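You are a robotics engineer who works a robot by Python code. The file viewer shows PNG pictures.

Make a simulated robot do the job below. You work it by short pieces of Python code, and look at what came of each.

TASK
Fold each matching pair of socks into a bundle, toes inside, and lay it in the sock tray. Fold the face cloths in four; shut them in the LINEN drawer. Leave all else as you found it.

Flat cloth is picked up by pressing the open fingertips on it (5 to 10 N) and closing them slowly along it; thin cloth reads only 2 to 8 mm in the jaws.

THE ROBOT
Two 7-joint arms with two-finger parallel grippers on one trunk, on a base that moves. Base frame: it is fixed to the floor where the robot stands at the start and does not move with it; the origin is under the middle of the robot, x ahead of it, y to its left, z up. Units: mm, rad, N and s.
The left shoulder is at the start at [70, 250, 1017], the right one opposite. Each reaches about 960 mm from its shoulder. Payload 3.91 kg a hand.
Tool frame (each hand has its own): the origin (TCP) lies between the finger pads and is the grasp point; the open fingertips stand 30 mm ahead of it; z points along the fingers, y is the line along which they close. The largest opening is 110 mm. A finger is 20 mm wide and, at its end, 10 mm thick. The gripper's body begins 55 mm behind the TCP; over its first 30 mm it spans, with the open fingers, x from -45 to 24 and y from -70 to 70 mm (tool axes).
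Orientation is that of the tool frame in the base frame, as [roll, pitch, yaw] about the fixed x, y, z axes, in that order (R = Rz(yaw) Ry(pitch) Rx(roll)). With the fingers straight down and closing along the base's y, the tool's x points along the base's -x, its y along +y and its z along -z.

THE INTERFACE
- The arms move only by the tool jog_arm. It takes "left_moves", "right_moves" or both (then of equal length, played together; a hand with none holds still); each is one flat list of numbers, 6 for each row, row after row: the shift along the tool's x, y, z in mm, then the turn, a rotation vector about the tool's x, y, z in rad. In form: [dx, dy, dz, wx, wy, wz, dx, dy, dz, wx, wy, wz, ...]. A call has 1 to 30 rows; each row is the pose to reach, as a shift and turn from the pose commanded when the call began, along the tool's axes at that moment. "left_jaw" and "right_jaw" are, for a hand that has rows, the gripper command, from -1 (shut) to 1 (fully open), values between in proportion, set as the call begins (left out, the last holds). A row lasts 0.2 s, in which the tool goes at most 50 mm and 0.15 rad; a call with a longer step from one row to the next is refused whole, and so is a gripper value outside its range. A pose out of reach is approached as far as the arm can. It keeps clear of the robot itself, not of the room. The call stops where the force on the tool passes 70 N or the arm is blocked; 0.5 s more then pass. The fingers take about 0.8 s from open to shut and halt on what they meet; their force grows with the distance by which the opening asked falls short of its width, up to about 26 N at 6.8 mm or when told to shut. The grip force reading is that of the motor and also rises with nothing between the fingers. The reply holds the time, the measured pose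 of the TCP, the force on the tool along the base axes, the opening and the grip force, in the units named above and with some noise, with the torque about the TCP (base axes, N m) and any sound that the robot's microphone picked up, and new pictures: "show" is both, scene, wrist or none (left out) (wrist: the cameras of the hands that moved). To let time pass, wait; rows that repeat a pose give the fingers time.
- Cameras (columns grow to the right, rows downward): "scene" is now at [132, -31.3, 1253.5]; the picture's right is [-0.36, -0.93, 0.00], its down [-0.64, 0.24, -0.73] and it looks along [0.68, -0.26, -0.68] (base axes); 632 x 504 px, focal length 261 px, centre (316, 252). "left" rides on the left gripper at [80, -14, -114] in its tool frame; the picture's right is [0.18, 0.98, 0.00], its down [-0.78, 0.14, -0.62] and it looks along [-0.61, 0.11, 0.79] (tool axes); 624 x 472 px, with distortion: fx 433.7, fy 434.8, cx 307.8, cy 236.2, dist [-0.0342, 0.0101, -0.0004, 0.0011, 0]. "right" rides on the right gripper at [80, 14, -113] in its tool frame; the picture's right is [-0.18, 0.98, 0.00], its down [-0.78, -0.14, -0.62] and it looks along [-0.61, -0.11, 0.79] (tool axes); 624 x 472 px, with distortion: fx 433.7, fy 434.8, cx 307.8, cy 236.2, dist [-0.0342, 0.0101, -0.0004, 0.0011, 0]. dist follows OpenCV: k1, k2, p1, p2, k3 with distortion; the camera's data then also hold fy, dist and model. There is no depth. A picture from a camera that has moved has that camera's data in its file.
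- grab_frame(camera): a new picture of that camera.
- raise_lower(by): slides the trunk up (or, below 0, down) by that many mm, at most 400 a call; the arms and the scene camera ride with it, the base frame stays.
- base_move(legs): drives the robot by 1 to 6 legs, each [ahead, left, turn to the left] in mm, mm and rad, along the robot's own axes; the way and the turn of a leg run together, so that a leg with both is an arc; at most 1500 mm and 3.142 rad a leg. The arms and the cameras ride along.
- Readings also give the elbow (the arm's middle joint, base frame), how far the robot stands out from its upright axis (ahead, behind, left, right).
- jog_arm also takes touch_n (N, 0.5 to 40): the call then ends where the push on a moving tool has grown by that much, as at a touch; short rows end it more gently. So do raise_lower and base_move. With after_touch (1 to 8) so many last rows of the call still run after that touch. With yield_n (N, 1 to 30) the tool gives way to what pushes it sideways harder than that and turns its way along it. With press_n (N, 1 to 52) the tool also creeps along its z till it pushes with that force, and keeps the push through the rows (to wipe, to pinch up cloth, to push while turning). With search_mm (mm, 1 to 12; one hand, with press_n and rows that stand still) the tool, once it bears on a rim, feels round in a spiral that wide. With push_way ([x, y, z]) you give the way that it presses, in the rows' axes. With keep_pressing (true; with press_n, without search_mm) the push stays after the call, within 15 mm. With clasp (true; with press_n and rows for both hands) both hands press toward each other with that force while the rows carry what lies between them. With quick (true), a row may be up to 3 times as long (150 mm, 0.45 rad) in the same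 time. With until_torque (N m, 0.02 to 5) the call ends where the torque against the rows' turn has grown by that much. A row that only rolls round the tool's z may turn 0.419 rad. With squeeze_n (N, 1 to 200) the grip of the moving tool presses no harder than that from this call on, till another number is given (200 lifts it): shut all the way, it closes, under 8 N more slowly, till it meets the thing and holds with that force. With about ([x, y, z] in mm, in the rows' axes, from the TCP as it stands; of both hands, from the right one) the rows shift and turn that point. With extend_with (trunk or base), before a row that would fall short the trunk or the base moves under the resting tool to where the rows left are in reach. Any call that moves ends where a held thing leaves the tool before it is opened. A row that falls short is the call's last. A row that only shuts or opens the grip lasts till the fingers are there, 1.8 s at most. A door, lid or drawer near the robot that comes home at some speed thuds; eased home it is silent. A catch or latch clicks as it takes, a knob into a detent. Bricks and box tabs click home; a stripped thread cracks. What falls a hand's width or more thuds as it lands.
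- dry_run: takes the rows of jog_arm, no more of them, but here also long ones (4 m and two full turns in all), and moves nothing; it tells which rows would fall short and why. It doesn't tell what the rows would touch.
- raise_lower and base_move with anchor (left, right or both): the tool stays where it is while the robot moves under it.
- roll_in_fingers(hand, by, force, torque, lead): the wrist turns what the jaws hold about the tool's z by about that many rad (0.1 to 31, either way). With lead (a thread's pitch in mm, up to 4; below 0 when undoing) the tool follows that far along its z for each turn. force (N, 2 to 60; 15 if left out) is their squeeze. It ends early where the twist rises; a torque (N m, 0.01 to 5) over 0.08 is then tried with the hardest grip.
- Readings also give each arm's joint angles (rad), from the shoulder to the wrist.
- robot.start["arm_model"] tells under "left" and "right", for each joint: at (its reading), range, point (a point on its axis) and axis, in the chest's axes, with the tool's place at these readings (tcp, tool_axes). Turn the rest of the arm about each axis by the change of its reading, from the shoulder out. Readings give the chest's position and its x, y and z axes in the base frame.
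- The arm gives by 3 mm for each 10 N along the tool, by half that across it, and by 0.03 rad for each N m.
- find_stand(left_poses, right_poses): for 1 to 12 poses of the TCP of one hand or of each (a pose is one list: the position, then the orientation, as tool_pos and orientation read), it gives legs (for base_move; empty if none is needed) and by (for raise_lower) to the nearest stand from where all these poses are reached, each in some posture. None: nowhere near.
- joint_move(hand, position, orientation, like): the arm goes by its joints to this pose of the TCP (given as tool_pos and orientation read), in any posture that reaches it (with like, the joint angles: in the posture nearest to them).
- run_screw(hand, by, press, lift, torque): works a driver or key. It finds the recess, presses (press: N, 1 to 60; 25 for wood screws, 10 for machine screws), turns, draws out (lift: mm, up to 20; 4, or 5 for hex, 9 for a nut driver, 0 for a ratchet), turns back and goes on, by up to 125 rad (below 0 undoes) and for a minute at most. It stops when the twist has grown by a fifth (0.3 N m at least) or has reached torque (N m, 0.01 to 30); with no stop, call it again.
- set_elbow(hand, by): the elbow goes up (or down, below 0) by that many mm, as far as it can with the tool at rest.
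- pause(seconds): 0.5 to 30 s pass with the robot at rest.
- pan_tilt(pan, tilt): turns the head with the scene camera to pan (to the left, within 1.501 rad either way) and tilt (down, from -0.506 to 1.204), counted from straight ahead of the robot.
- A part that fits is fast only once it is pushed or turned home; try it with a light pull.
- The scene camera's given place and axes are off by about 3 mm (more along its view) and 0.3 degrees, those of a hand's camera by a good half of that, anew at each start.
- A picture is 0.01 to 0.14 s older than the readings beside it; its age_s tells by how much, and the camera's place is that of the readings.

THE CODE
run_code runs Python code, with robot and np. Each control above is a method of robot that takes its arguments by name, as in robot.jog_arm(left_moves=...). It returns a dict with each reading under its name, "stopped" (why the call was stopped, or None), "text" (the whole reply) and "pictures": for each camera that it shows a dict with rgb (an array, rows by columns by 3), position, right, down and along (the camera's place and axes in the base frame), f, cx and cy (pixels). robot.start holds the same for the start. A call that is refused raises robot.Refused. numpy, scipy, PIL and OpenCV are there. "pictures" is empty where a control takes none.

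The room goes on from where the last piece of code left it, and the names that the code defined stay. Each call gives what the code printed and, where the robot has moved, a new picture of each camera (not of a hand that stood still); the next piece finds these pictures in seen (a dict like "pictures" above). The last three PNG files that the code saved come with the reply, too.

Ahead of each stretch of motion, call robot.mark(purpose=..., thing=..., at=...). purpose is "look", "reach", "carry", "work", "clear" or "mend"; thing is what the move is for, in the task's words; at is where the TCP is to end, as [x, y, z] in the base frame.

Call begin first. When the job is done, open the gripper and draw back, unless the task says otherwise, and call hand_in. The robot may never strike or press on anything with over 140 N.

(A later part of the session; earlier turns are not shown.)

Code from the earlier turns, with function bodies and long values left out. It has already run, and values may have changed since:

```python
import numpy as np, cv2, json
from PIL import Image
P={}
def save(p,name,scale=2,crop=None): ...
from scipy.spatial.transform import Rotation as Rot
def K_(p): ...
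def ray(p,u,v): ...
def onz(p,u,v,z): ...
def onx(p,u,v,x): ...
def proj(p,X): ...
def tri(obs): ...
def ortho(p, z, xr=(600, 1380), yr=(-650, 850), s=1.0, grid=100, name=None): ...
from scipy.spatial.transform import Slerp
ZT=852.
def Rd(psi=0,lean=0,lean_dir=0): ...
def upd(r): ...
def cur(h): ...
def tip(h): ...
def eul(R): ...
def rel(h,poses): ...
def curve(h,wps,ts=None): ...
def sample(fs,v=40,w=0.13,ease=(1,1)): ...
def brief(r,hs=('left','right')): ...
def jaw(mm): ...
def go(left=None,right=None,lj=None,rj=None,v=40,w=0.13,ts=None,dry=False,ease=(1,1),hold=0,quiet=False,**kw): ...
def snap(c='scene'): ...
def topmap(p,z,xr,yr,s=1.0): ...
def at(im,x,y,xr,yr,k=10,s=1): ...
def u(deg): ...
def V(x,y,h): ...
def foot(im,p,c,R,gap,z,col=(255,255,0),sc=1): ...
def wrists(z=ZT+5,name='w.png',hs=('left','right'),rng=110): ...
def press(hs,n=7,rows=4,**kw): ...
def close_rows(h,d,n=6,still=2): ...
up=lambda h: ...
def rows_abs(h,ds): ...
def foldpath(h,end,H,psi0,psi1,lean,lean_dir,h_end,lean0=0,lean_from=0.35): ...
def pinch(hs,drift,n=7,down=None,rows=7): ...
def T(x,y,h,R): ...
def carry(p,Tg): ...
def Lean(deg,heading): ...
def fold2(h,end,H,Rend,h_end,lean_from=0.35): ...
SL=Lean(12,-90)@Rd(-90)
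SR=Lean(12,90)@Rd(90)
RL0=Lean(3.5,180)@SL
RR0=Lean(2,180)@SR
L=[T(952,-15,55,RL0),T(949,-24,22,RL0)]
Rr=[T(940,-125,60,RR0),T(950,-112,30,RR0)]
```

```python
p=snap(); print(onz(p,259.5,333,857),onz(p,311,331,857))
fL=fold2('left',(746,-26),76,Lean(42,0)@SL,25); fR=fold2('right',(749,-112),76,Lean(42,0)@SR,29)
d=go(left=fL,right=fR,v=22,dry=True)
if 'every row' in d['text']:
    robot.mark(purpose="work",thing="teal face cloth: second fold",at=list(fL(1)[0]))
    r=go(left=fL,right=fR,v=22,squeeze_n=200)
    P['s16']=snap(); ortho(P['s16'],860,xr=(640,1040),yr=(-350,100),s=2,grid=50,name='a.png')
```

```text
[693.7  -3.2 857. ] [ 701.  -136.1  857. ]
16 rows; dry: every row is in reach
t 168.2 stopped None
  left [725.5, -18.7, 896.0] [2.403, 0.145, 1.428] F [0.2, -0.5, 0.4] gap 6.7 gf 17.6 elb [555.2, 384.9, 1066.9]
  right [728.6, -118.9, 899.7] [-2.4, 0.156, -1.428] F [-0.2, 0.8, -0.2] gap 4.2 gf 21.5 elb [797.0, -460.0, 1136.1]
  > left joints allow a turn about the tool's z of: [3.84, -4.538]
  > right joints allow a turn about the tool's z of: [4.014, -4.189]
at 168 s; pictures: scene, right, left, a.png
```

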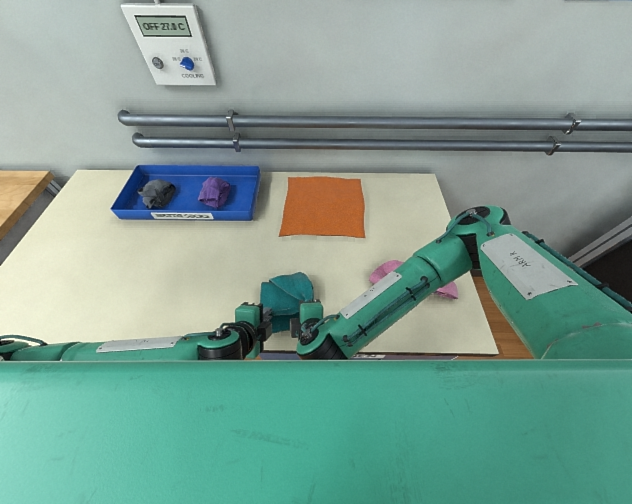

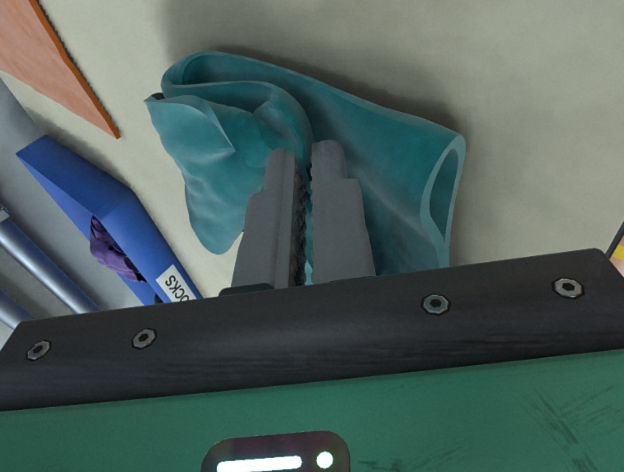

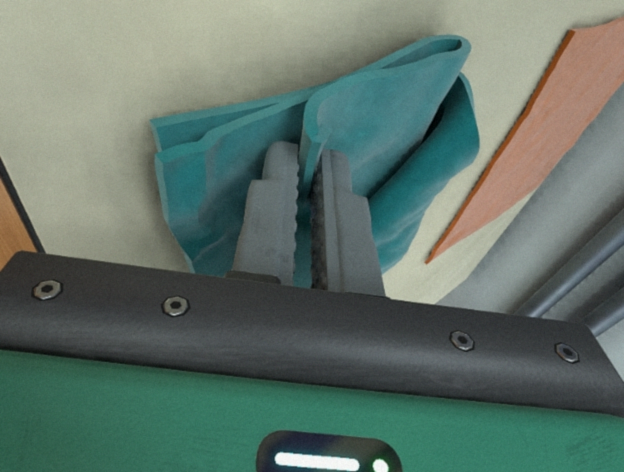

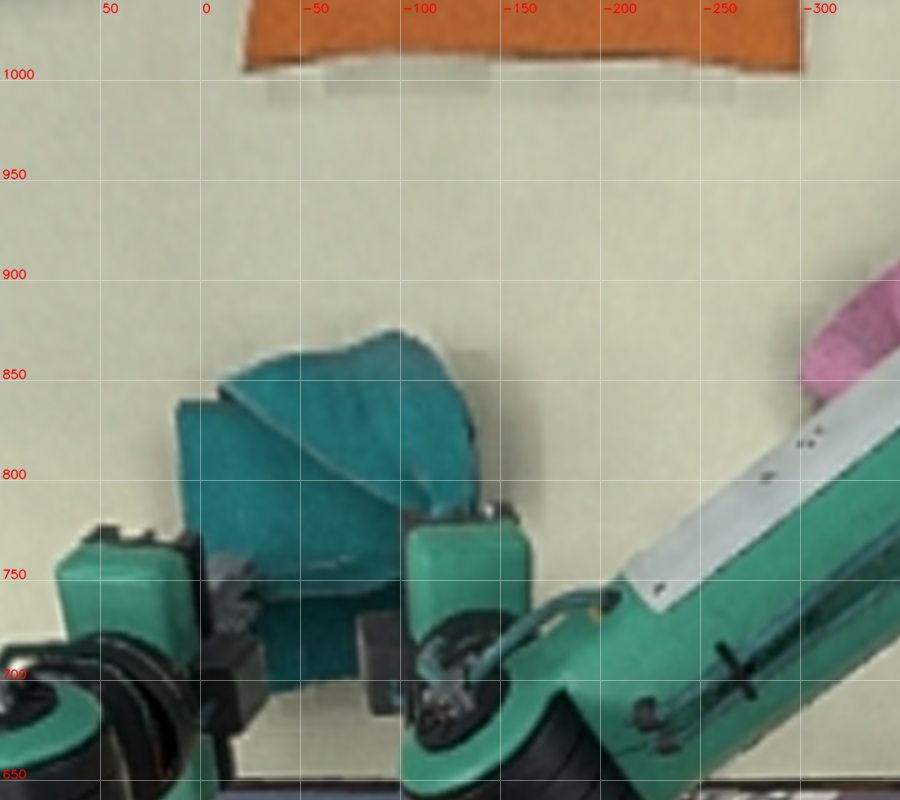

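```python
robot.mark(purpose="clear",thing="teal face cloth after the second fold",at=list(V(830,10,85)))
pl,Rl=cur('left');pr,Rr_=cur('right')
L=[(pl+[-6,0,6],Rl),(pl+[-32,0,20],Rl),(pl+[-40,5,65],Lean(30,0)@SL),T(825,15,85,SL)]
Rr=[(pr+[-6,0,6],Rr_),(pr+[-32,0,20],Rr_),(pr+[-35,-10,70],Lean(30,0)@SR),(V(900,-270,125),Rd(90))]
d=go(left=L,right=Rr,ts=[0.08,0.2,0.4,1],v=35,w=0.14,dry=True)
r=go(left=L,right=Rr,ts=[0.08,0.2,0.4,1],v=35,w=0.14,lj=26,rj=26)
P['s17']=snap(); ortho(P['s17'],862,xr=(640,1040),yr=(-350,100),s=2,grid=50,name='a.png')
P['l17']=snap('left'); save(P['l17'],'b.png',2,(0,0,624,320))
```

```text
13 rows; dry: left hand would fall short: row 3, 4, 5 (row 3: joint 4 at its end (1 is at the shoulder); short by 9.0 mm and 0.035 rad; another posture of the arm reaches the last pose; with extend_with the robot looks for a place from which the rows are in reach)
t 170.0 stopped None
  left [689.5, -18.0, 938.3] [2.492, 0.163, 1.447] F [0.1, 0.1, 0.1] gap 25.9 gf 0.0 elb [552.9, 389.1, 1070.0]
  right [694.0, -123.7, 950.7] [-2.522, 0.175, -1.447] F [-0.1, 0.1, -0.2] gap 26.2 gf 0.0 elb [799.9, -464.1, 1144.0]
  > left hand out of reach, approached as far as the arm can: row 3 (row 3: joint 4 at its end (1 is at the shoulder); short by 9.0 mm and 0.035 rad)
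  > left joints allow a turn about the tool's z of: [3.84, -4.363]
  > right joints allow a turn about the tool's z of: [4.014, -4.363]
at 170 s; pictures: scene, right, left, a.png, b.png
```

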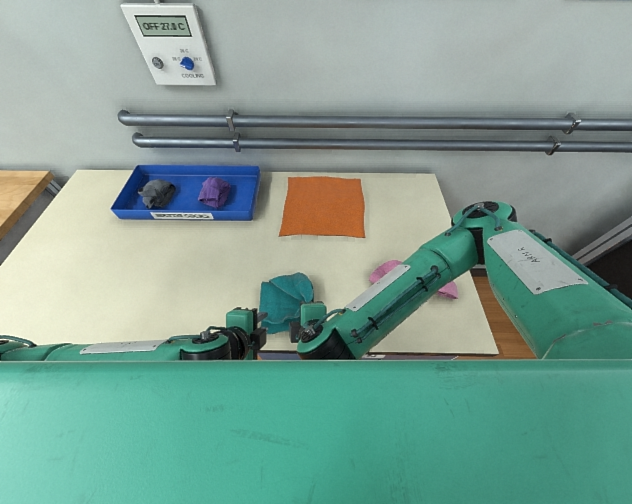

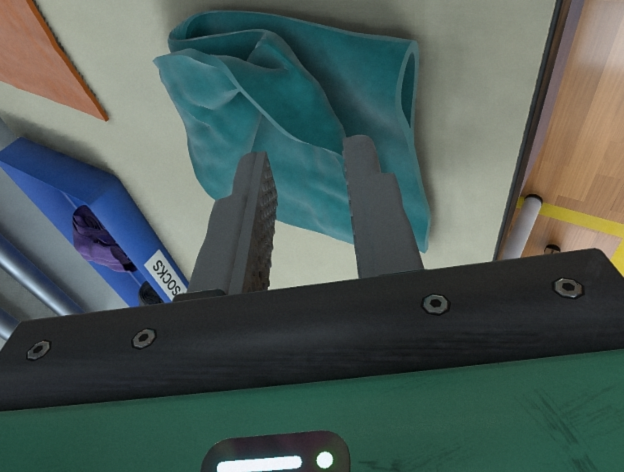

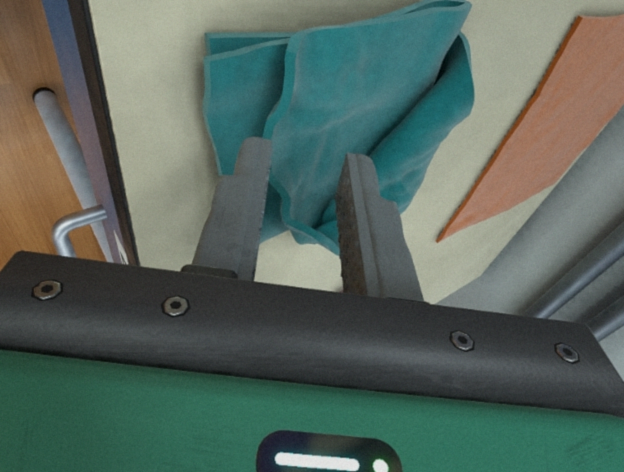

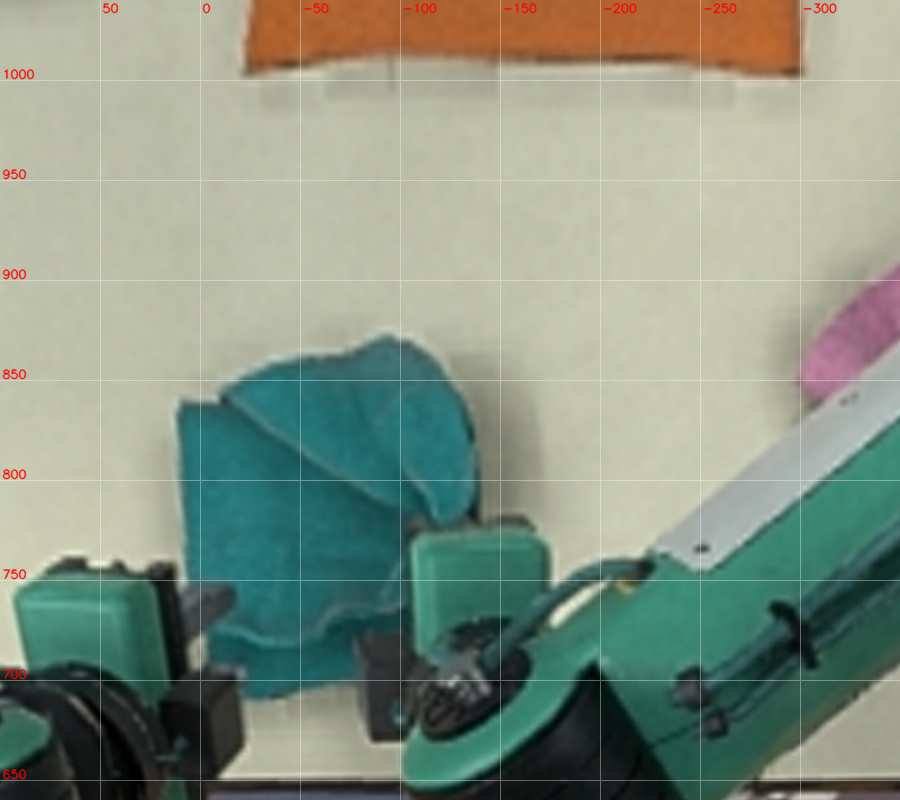

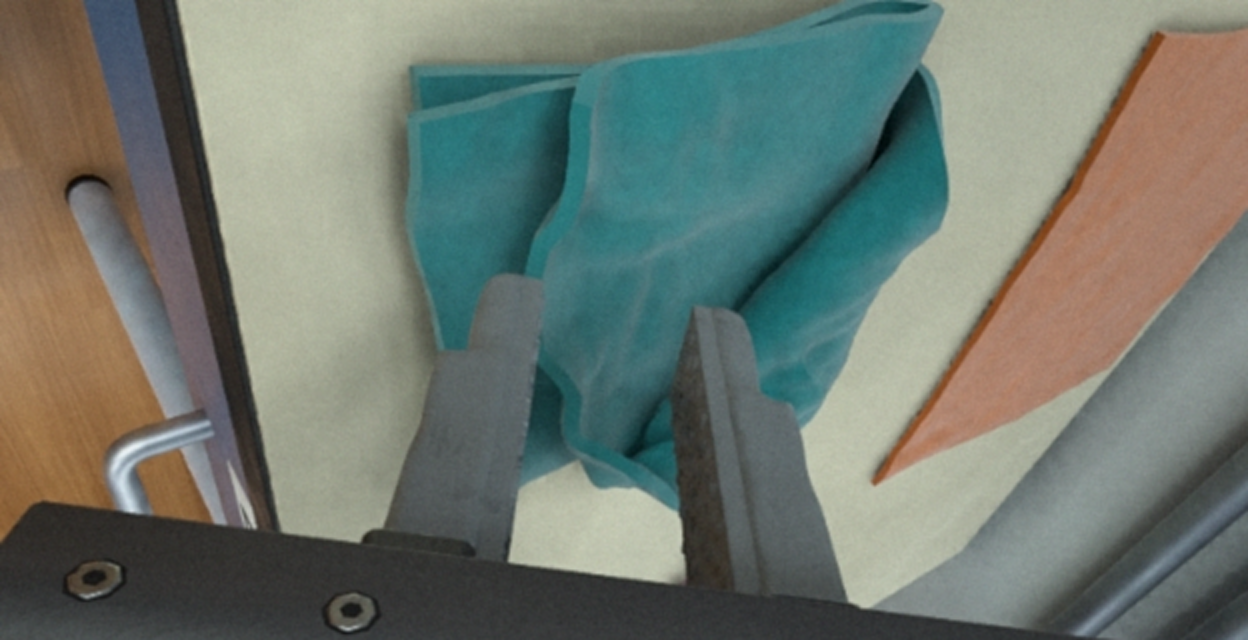

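```python
def god(**k):
    kk={a:b for a,b in k.items() if a in ('left','right','ts','v','w','ease')}
    d=go(**kk,dry=True)
    if 'every row' in d['text']: return go(**k)
    print('NOT MOVED')
L=[T(745,-12,85,Lean(25,0)@SL),T(825,15,90,SL)]
Rr=[T(760,-140,100,Lean(24,0)@SR),(V(900,-270,125),Rd(90))]
r=god(left=L,right=Rr,ts=[0.3,1],v=35,w=0.14)
P['s17']=snap(); ortho(P['s17'],865,xr=(640,940),yr=(-200,100),s=3,grid=50,name='a.png')
P['l18']=snap('left'); save(P['l18'],'b.png',2,(0,0,624,320))
P['r18']=snap('right')
```

```text
11 rows; dry: every row is in reach
t 173.3 stopped None
  left [824.8, 21.1, 971.4] [-3.138, 0.211, 1.571] F [-0.4, 0.0, -0.2] gap 25.9 gf 0.0 elb [646.9, 386.9, 1141.1]
  right [899.8, -270.2, 1008.0] [3.138, -0.005, -1.574] F [-0.1, -0.2, -0.1] gap 26.2 gf 0.0 elb [780.9, -614.1, 1271.9]
  > left joints allow a turn about the tool's z of: [2.618, -3.84]
  > right joints allow a turn about the tool's z of: [3.316, -2.618]
at 173 s; pictures: scene, right, left, a.png, b.png
```

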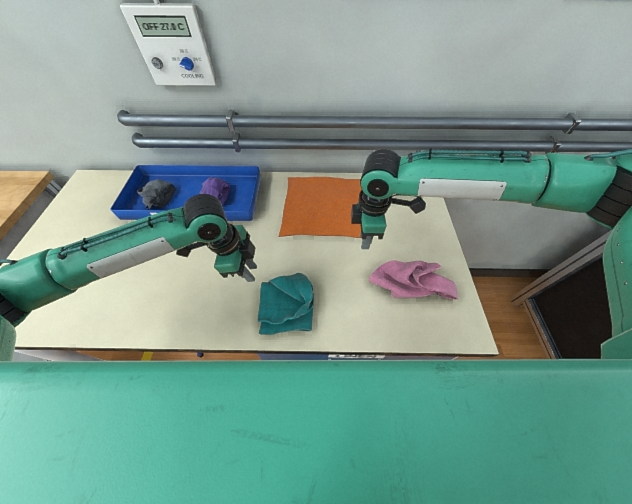

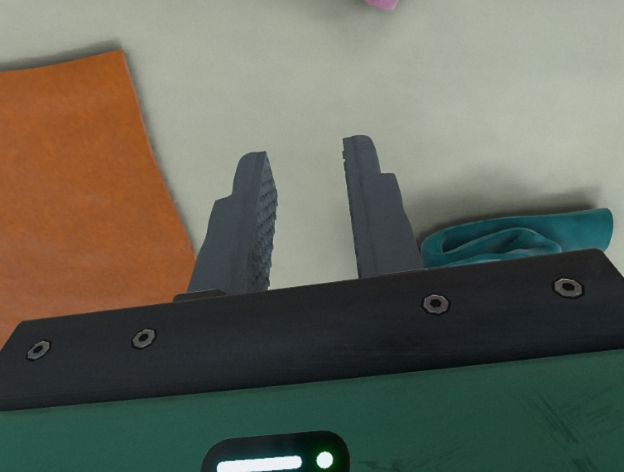

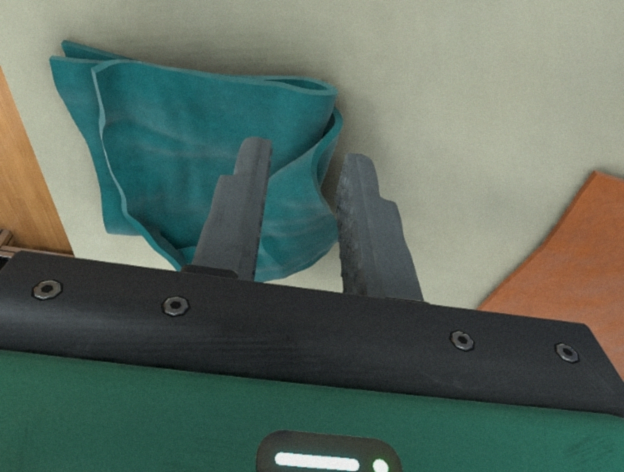

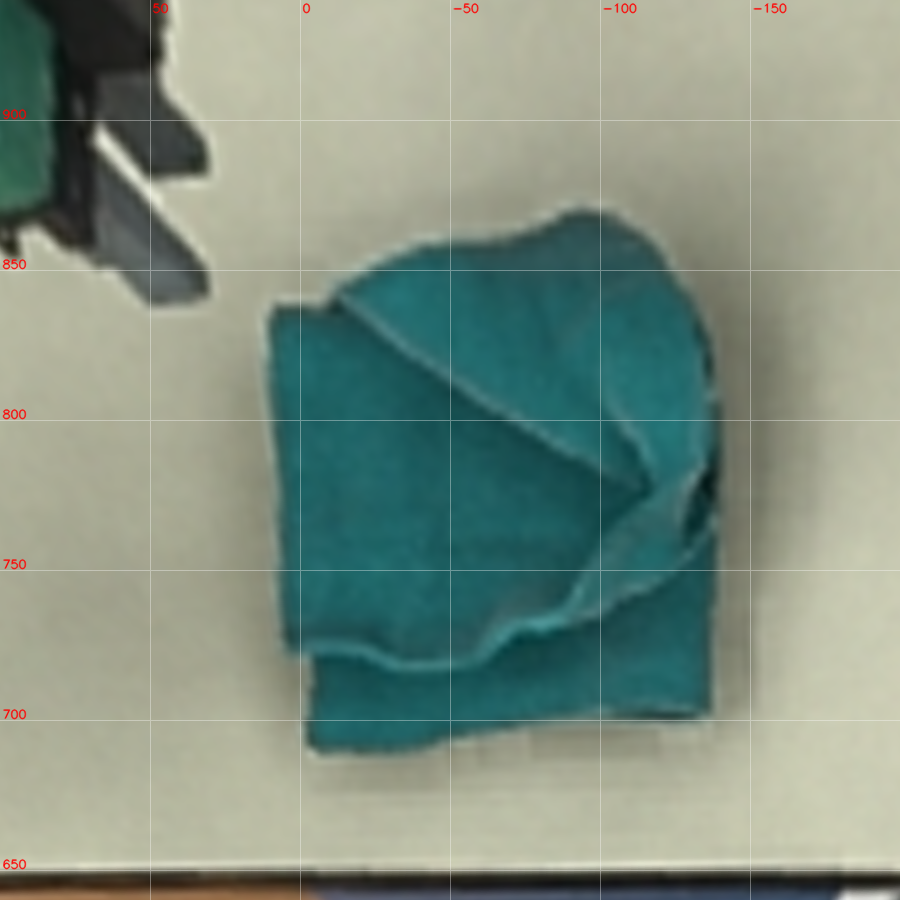

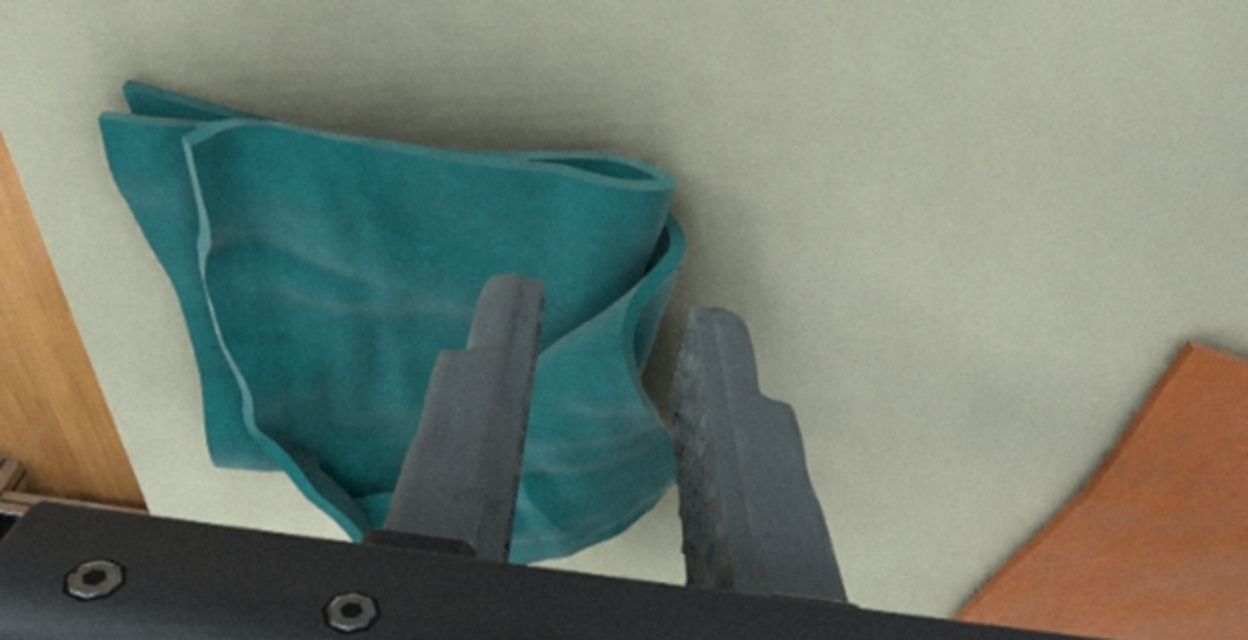

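```python
def avg(c='scene',n=6):
    ps=[snap(c) for _ in range(n)]; p=dict(ps[-1]); p['rgb']=np.mean([q['rgb'].astype(float) for q in ps],0).round().astype(np.uint8); return p
def enh(im,g=0.7,k=1.0):
    x=(im/255.)**g; b=cv2.GaussianBlur(x,(0,0),6); return (np.clip(x+k*(x-b),0,1)*255).astype(np.uint8)
def zoom(p,crop,sc,name,k=1.0):
    im=cv2.resize(p['rgb'][crop[1]:crop[3],crop[0]:crop[2]],None,fx=sc,fy=sc,interpolation=cv2.INTER_CUBIC)
    Image.fromarray(enh(im,k=k)).save(name)
P['s17']=avg(); zoom(P['s17'],(250,262,330,342),11,'a.png')
P['r18']=avg('right'); zoom(P['r18'],(400,180,624,290),5,'b.png')
P['l18']=avg('left'); zoom(P['l18'],(150,60,400,300),4,'c.png')
print(P['r18']['position'],P['l18']['position'],P['s17']['position'])
```

```text
[ 885.7 -348.  1122.2] [ 810.9  123.7 1064.9] [ 496.7 -152.1 1536.2]
at 173 s; pictures: a.png, b.png, c.png
```

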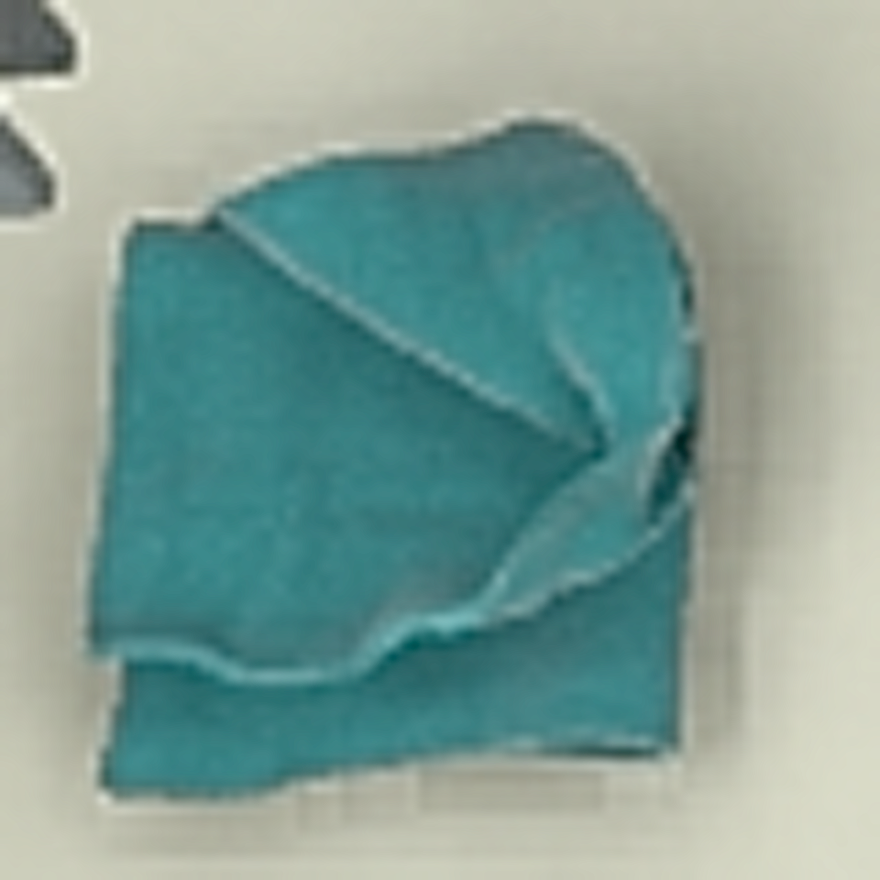

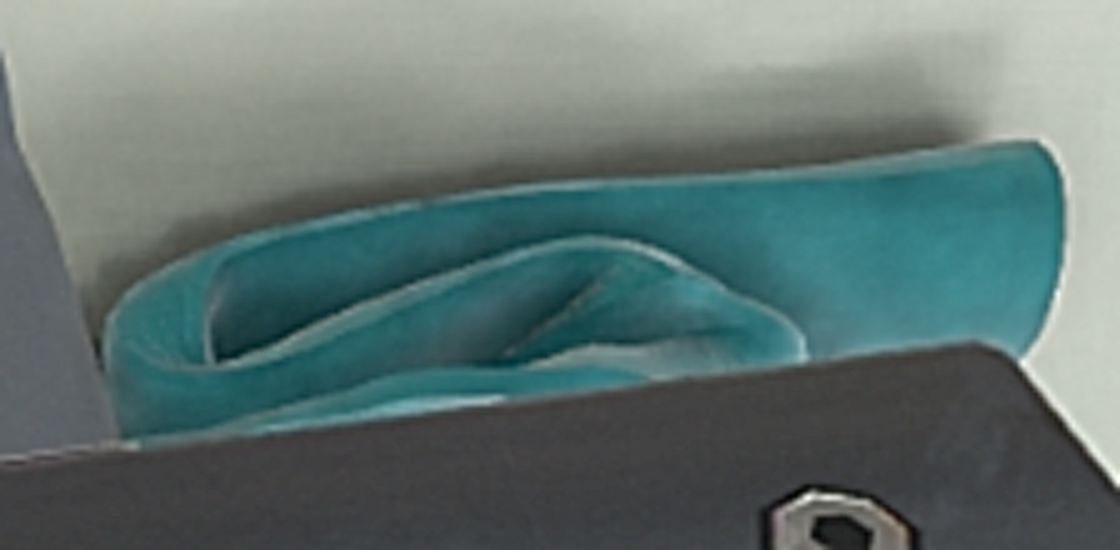

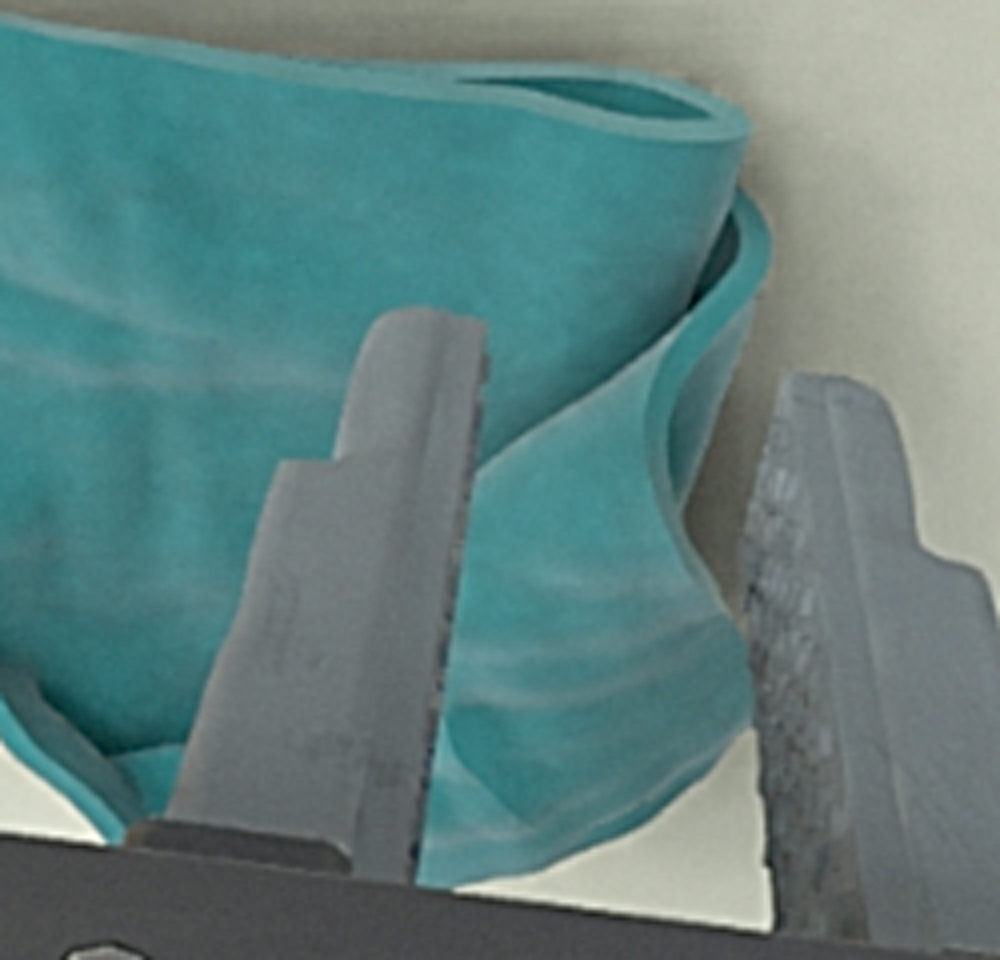

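```python
robot.mark(purpose="mend",thing="teal face cloth: corner that was left behind",at=list(V(862,-100,2)))
r=god(left=[(V(845,-45,85),Rd(-135)),(V(864,-100,55),Rd(-180))],v=35,w=0.14,lj=62)
P['l19']=avg('left',3); zoom(P['l19'],(100,0,520,300),2.6,'a.png'); wrists(z=ZT+5,hs=('left',),rng=90)
```

```text
14 rows; dry: every row is in reach
t 176.6 stopped None
  left [864.3, -101.6, 937.4] [3.138, -0.002, -0.002] F [0.1, 0.1, 0.0] gap 61.8 gf 0.0 elb [762.9, 257.0, 1152.1]
  > left joints allow a turn about the tool's z of: [1.222, -5.236]
at 177 s; pictures: scene, left, a.png, w.png
```

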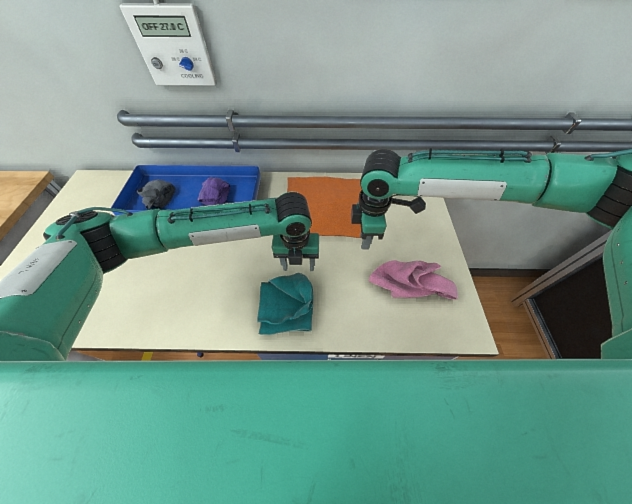

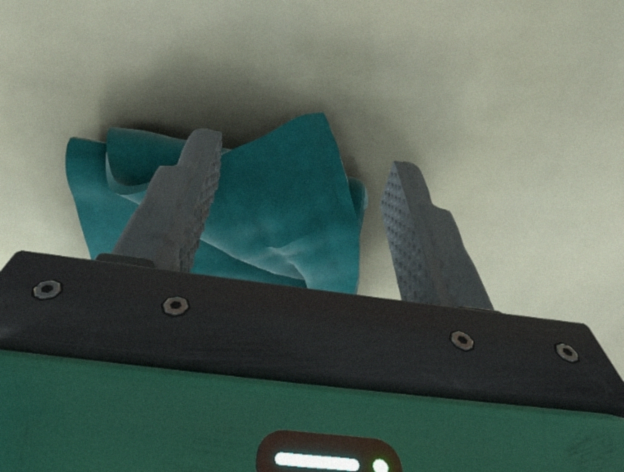

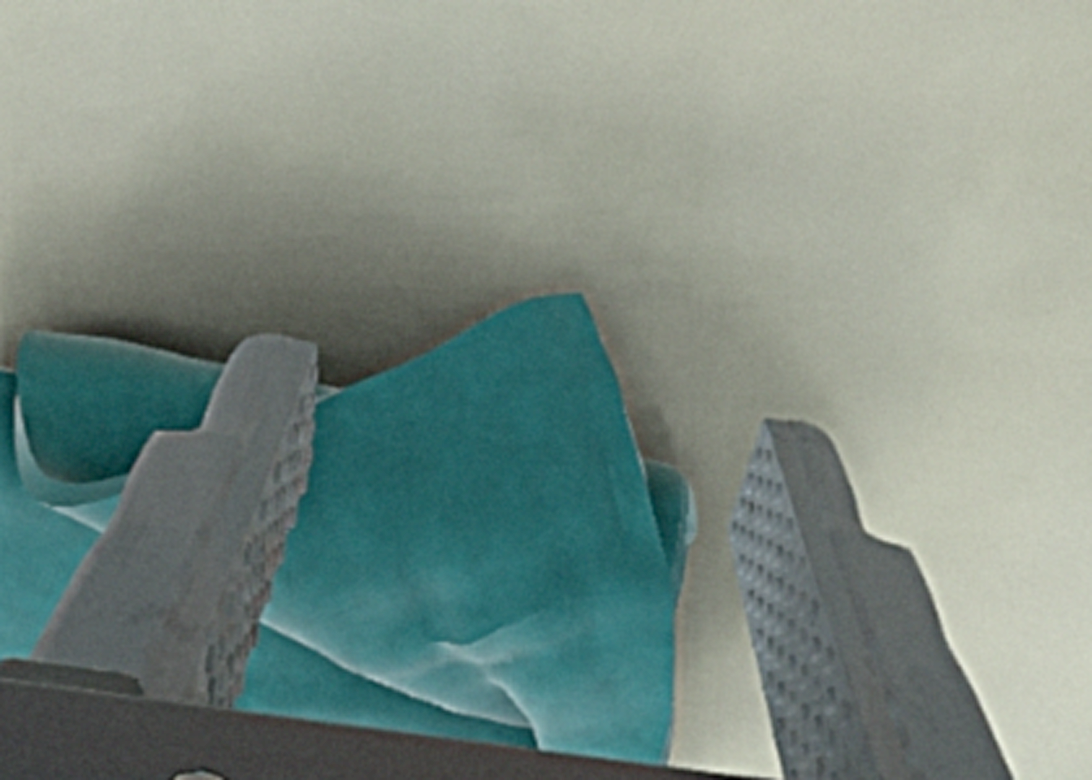

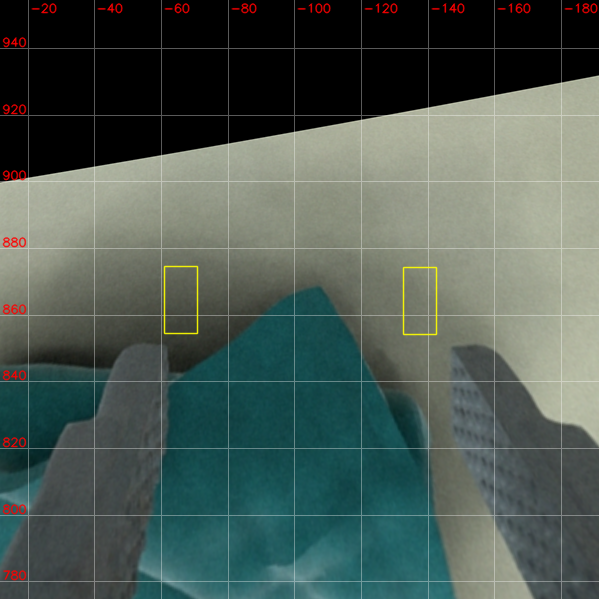

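```python
r=go(left=[(V(860,-98,25),Rd(-180)),(V(859,-97,4),Rd(-180))],lj=76,v=18)
r=upd(robot.jog_arm(left_moves=[0.]*6*3,press_n=3)); brief(r,('left',))
r=upd(robot.jog_arm(left_moves=close_rows('left',[0,-3,0],5,3),left_jaw=-1,press_n=3,squeeze_n=20)); brief(r,('left',))
save(snap('left'),'a.png',1.5); ortho(snap(),865,xr=(640,940),yr=(-200,100),s=2,grid=50,name='b.png')
```

```text
t 178.7 stopped None
  left [858.3, -94.7, 885.6] [-3.135, 0.0, -0.002] F [0.0, -0.1, 0.0] gap 75.8 gf 0.0 elb [751.7, 257.0, 1130.0]
  > left joints allow a turn about the tool's z of: [1.222, -5.585]
t 179.6 stopped None
  left [858.4, -95.1, 882.2] [-3.135, 0.0, -0.002] F [0.2, 0.0, -0.2] gap 75.8 gf 0.0 elb [750.9, 256.1, 1128.1]
  > left_mean force: [0.21, -0.05, -0.18]
  > right_mean force: [-0.11, -0.25, 0.04]
  > left joints allow a turn about the tool's z of: [1.222, -5.76]
t 183.6 stopped None
  left [858.4, -96.4, 881.7] [-3.137, 0.0, 0.001] F [-0.7, 3.1, 3.0] gap 4.5 gf 26.0 elb [751.0, 254.0, 1128.0]
  > left_mean force: [-0.61, 3.07, 3.02]
  > right_mean force: [-0.07, -0.25, -0.02]
  > left joints allow a turn about the tool's z of: [1.222, -5.76]
at 184 s; pictures: scene, left, a.png, b.png
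```

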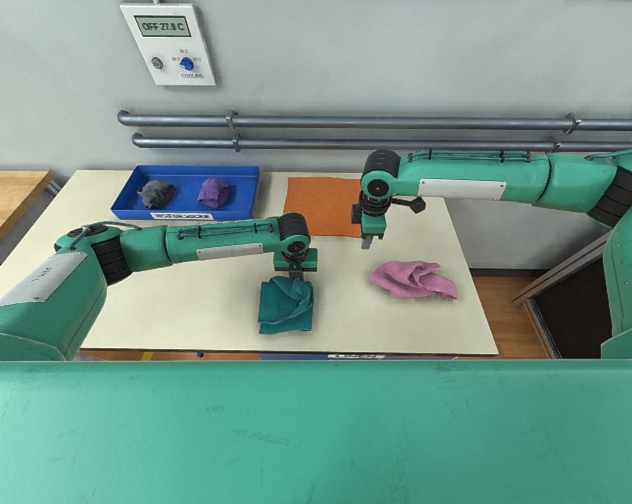

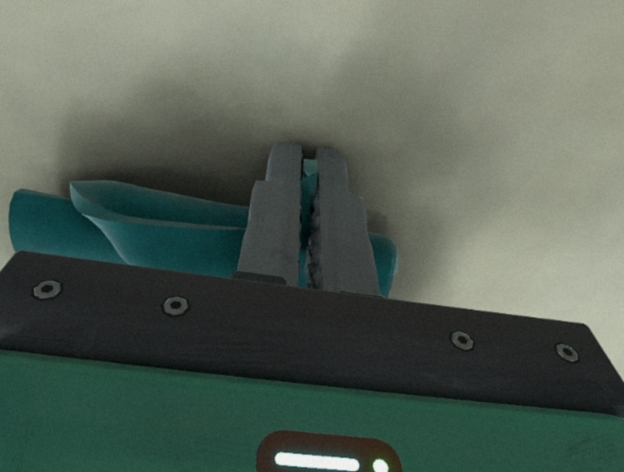

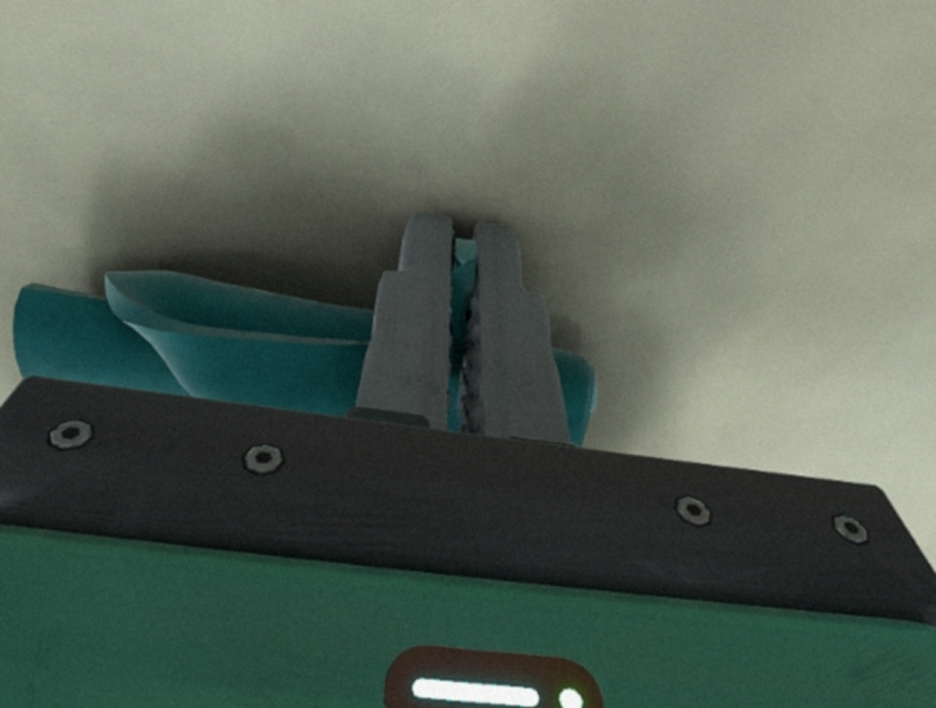

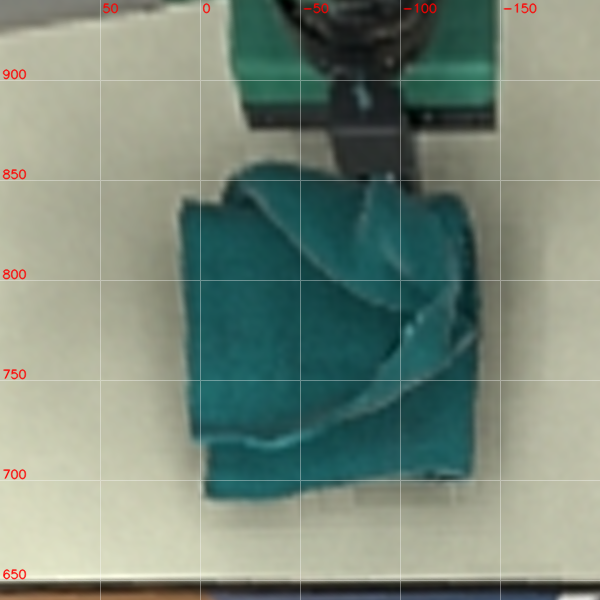

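```python
Re=Lean(42,-25)@Rd(-205)
fL=fold2('left',(752,-36),78,Re,28,lean_from=0.2)
robot.mark(purpose="mend",thing="teal face cloth: lay the corner on the others",at=list(fL(1)[0]))
r=god(left=fL,v=20,squeeze_n=200)
save(snap('left'),'a.png',1.5); ortho(snap(),865,xr=(640,940),yr=(-200,100),s=2.5,grid=50,name='b.png')
```

```text
15 rows; dry: every row is in reach
t 187.1 stopped None
  left [734.1, -28.5, 901.2] [3.138, -0.735, -0.434] F [0.0, -0.3, 0.1] gap 4.5 gf 26.0 elb [635.0, 386.2, 1126.0]
  > left joints allow a turn about the tool's z of: [1.92, -5.76]
at 187 s; pictures: scene, left, a.png, b.png
```

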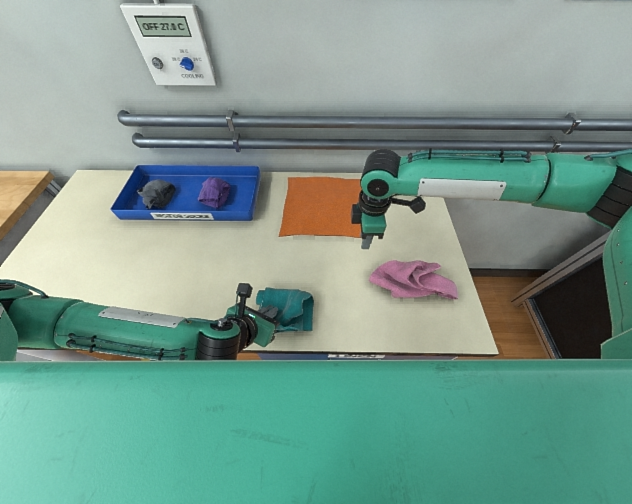

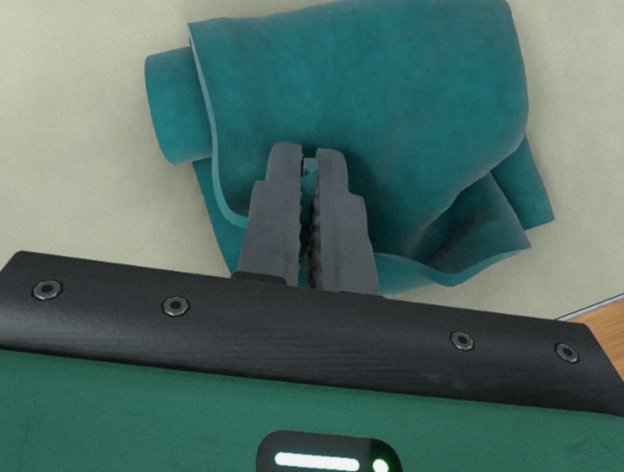

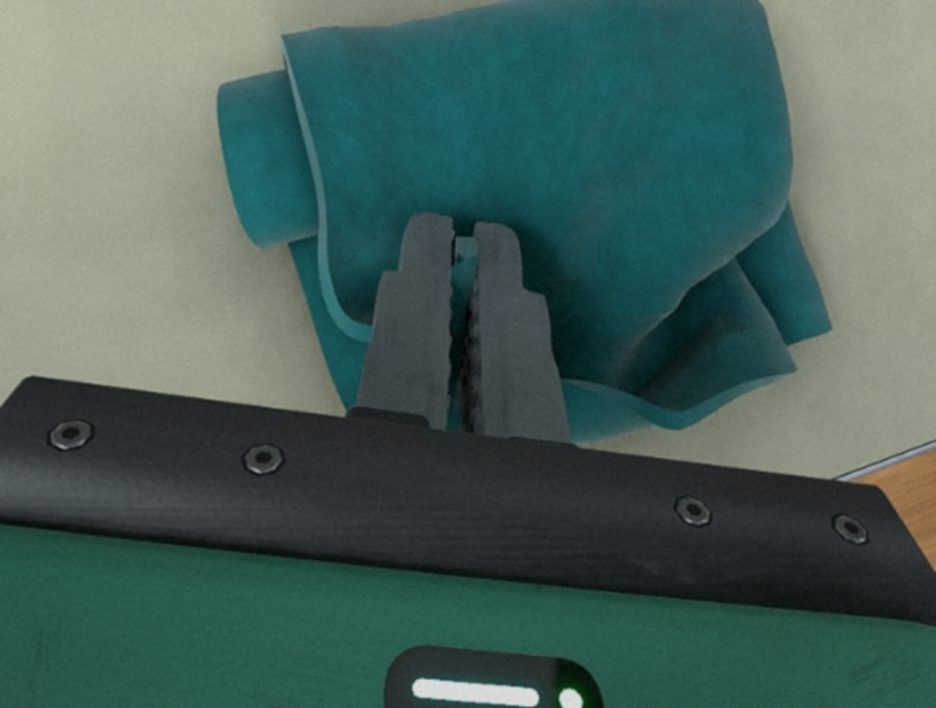

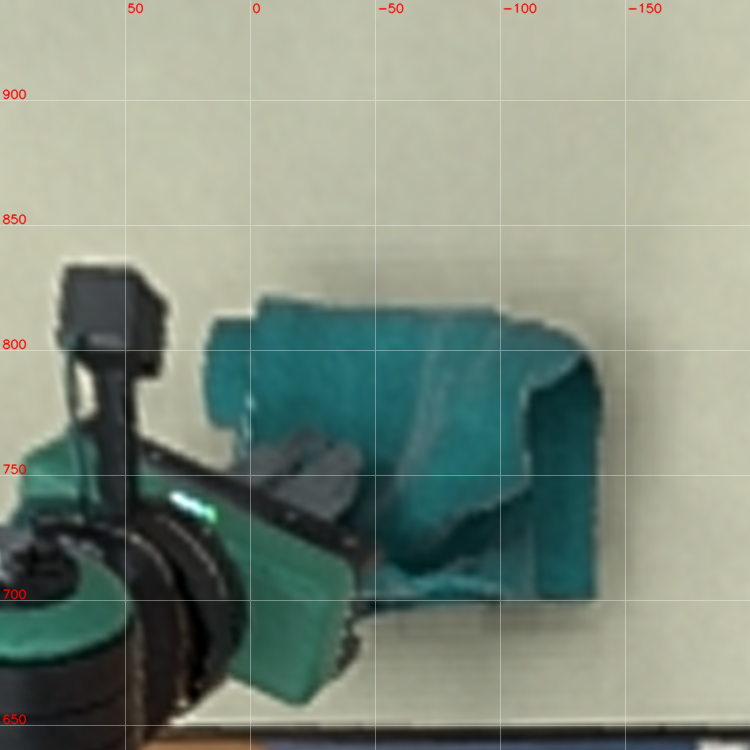

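```python
robot.mark(purpose="clear",thing="teal face cloth",at=list(V(780,40,110)))
pl,Rl=cur('left')
r=god(left=[(pl+[-6,3,8],Rl),(pl+[-20,14,35],Lean(36,-25)@Rd(-200)),T(760,15,100,Lean(18,-25)@Rd(-170)),T(810,50,110,Lean(10,-90)@Rd(-120))],v=30,w=0.14,lj=44)
P['s20']=avg(); zoom(P['s20'],(245,267,325,347),10,'a.png'); ortho(P['s20'],865,xr=(640,940),yr=(-200,100),s=2.5,grid=50,name='b.png')
```

```text
15 rows; dry: every row is in reach
t 191.0 stopped None
  left [810.3, 53.9, 991.7] [3.06, 0.148, 1.039] F [-0.2, -0.2, -0.2] gap 44.5 gf 0.1 elb [641.9, 416.9, 1193.0]
  > left joints allow a turn about the tool's z of: [2.094, -4.014]
at 191 s; pictures: scene, left, a.png, b.png
```

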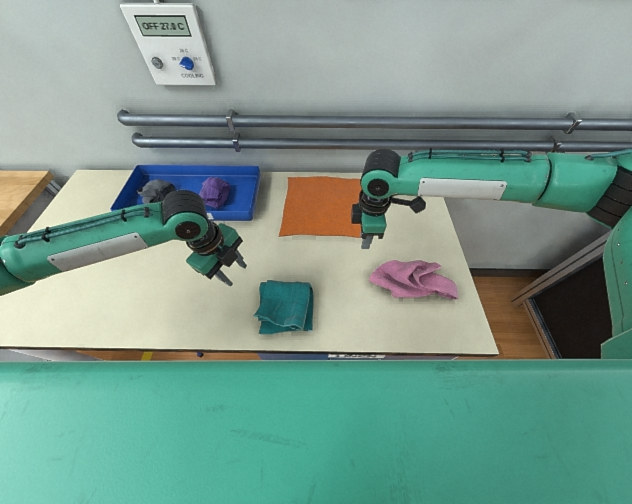

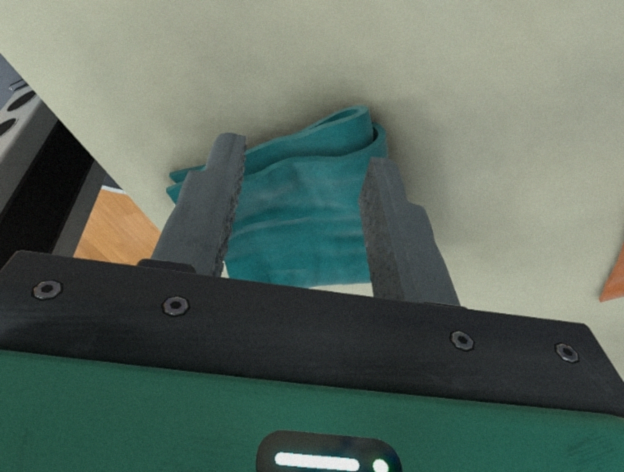

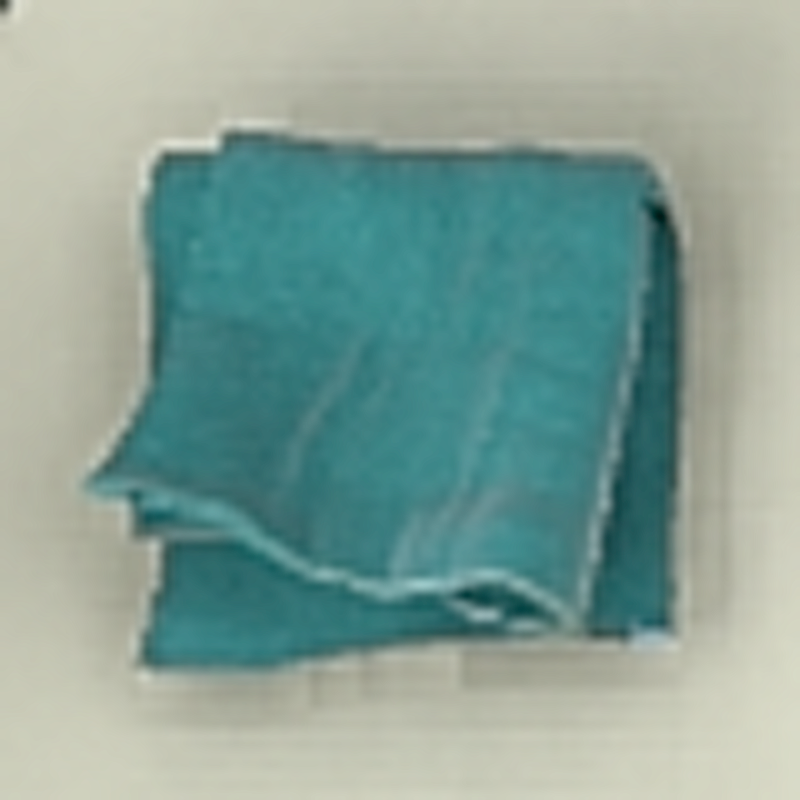

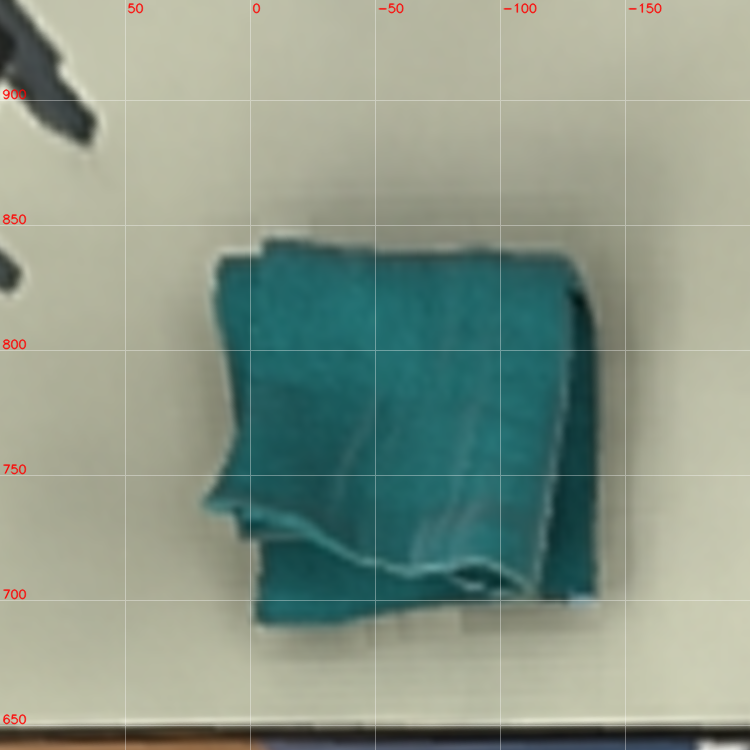

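```python
robot.mark(purpose="mend",thing="teal face cloth: even up the upper corners",at=list(V(736,-14,8)))
r=god(left=[(V(752,0,70),Rd(-95)),(V(737,-14,40),Rd(-90))],v=30,lj=44)
P['l21']=avg('left',3); zoom(P['l21'],(100,0,560,300),2.4,'a.png'); wrists(z=ZT+9,hs=('left',),rng=90)
```

```text
8 rows; dry: every row is in reach
t 193.0 stopped None
  left [736.7, -14.2, 922.2] [3.14, 0.002, 1.571] F [0.1, -0.4, 0.0] gap 44.5 gf 0.1 elb [672.0, 352.1, 1118.2]
  > left joints allow a turn about the tool's z of: [3.316, -3.491]
at 193 s; pictures: scene, left, a.png, w.png
```

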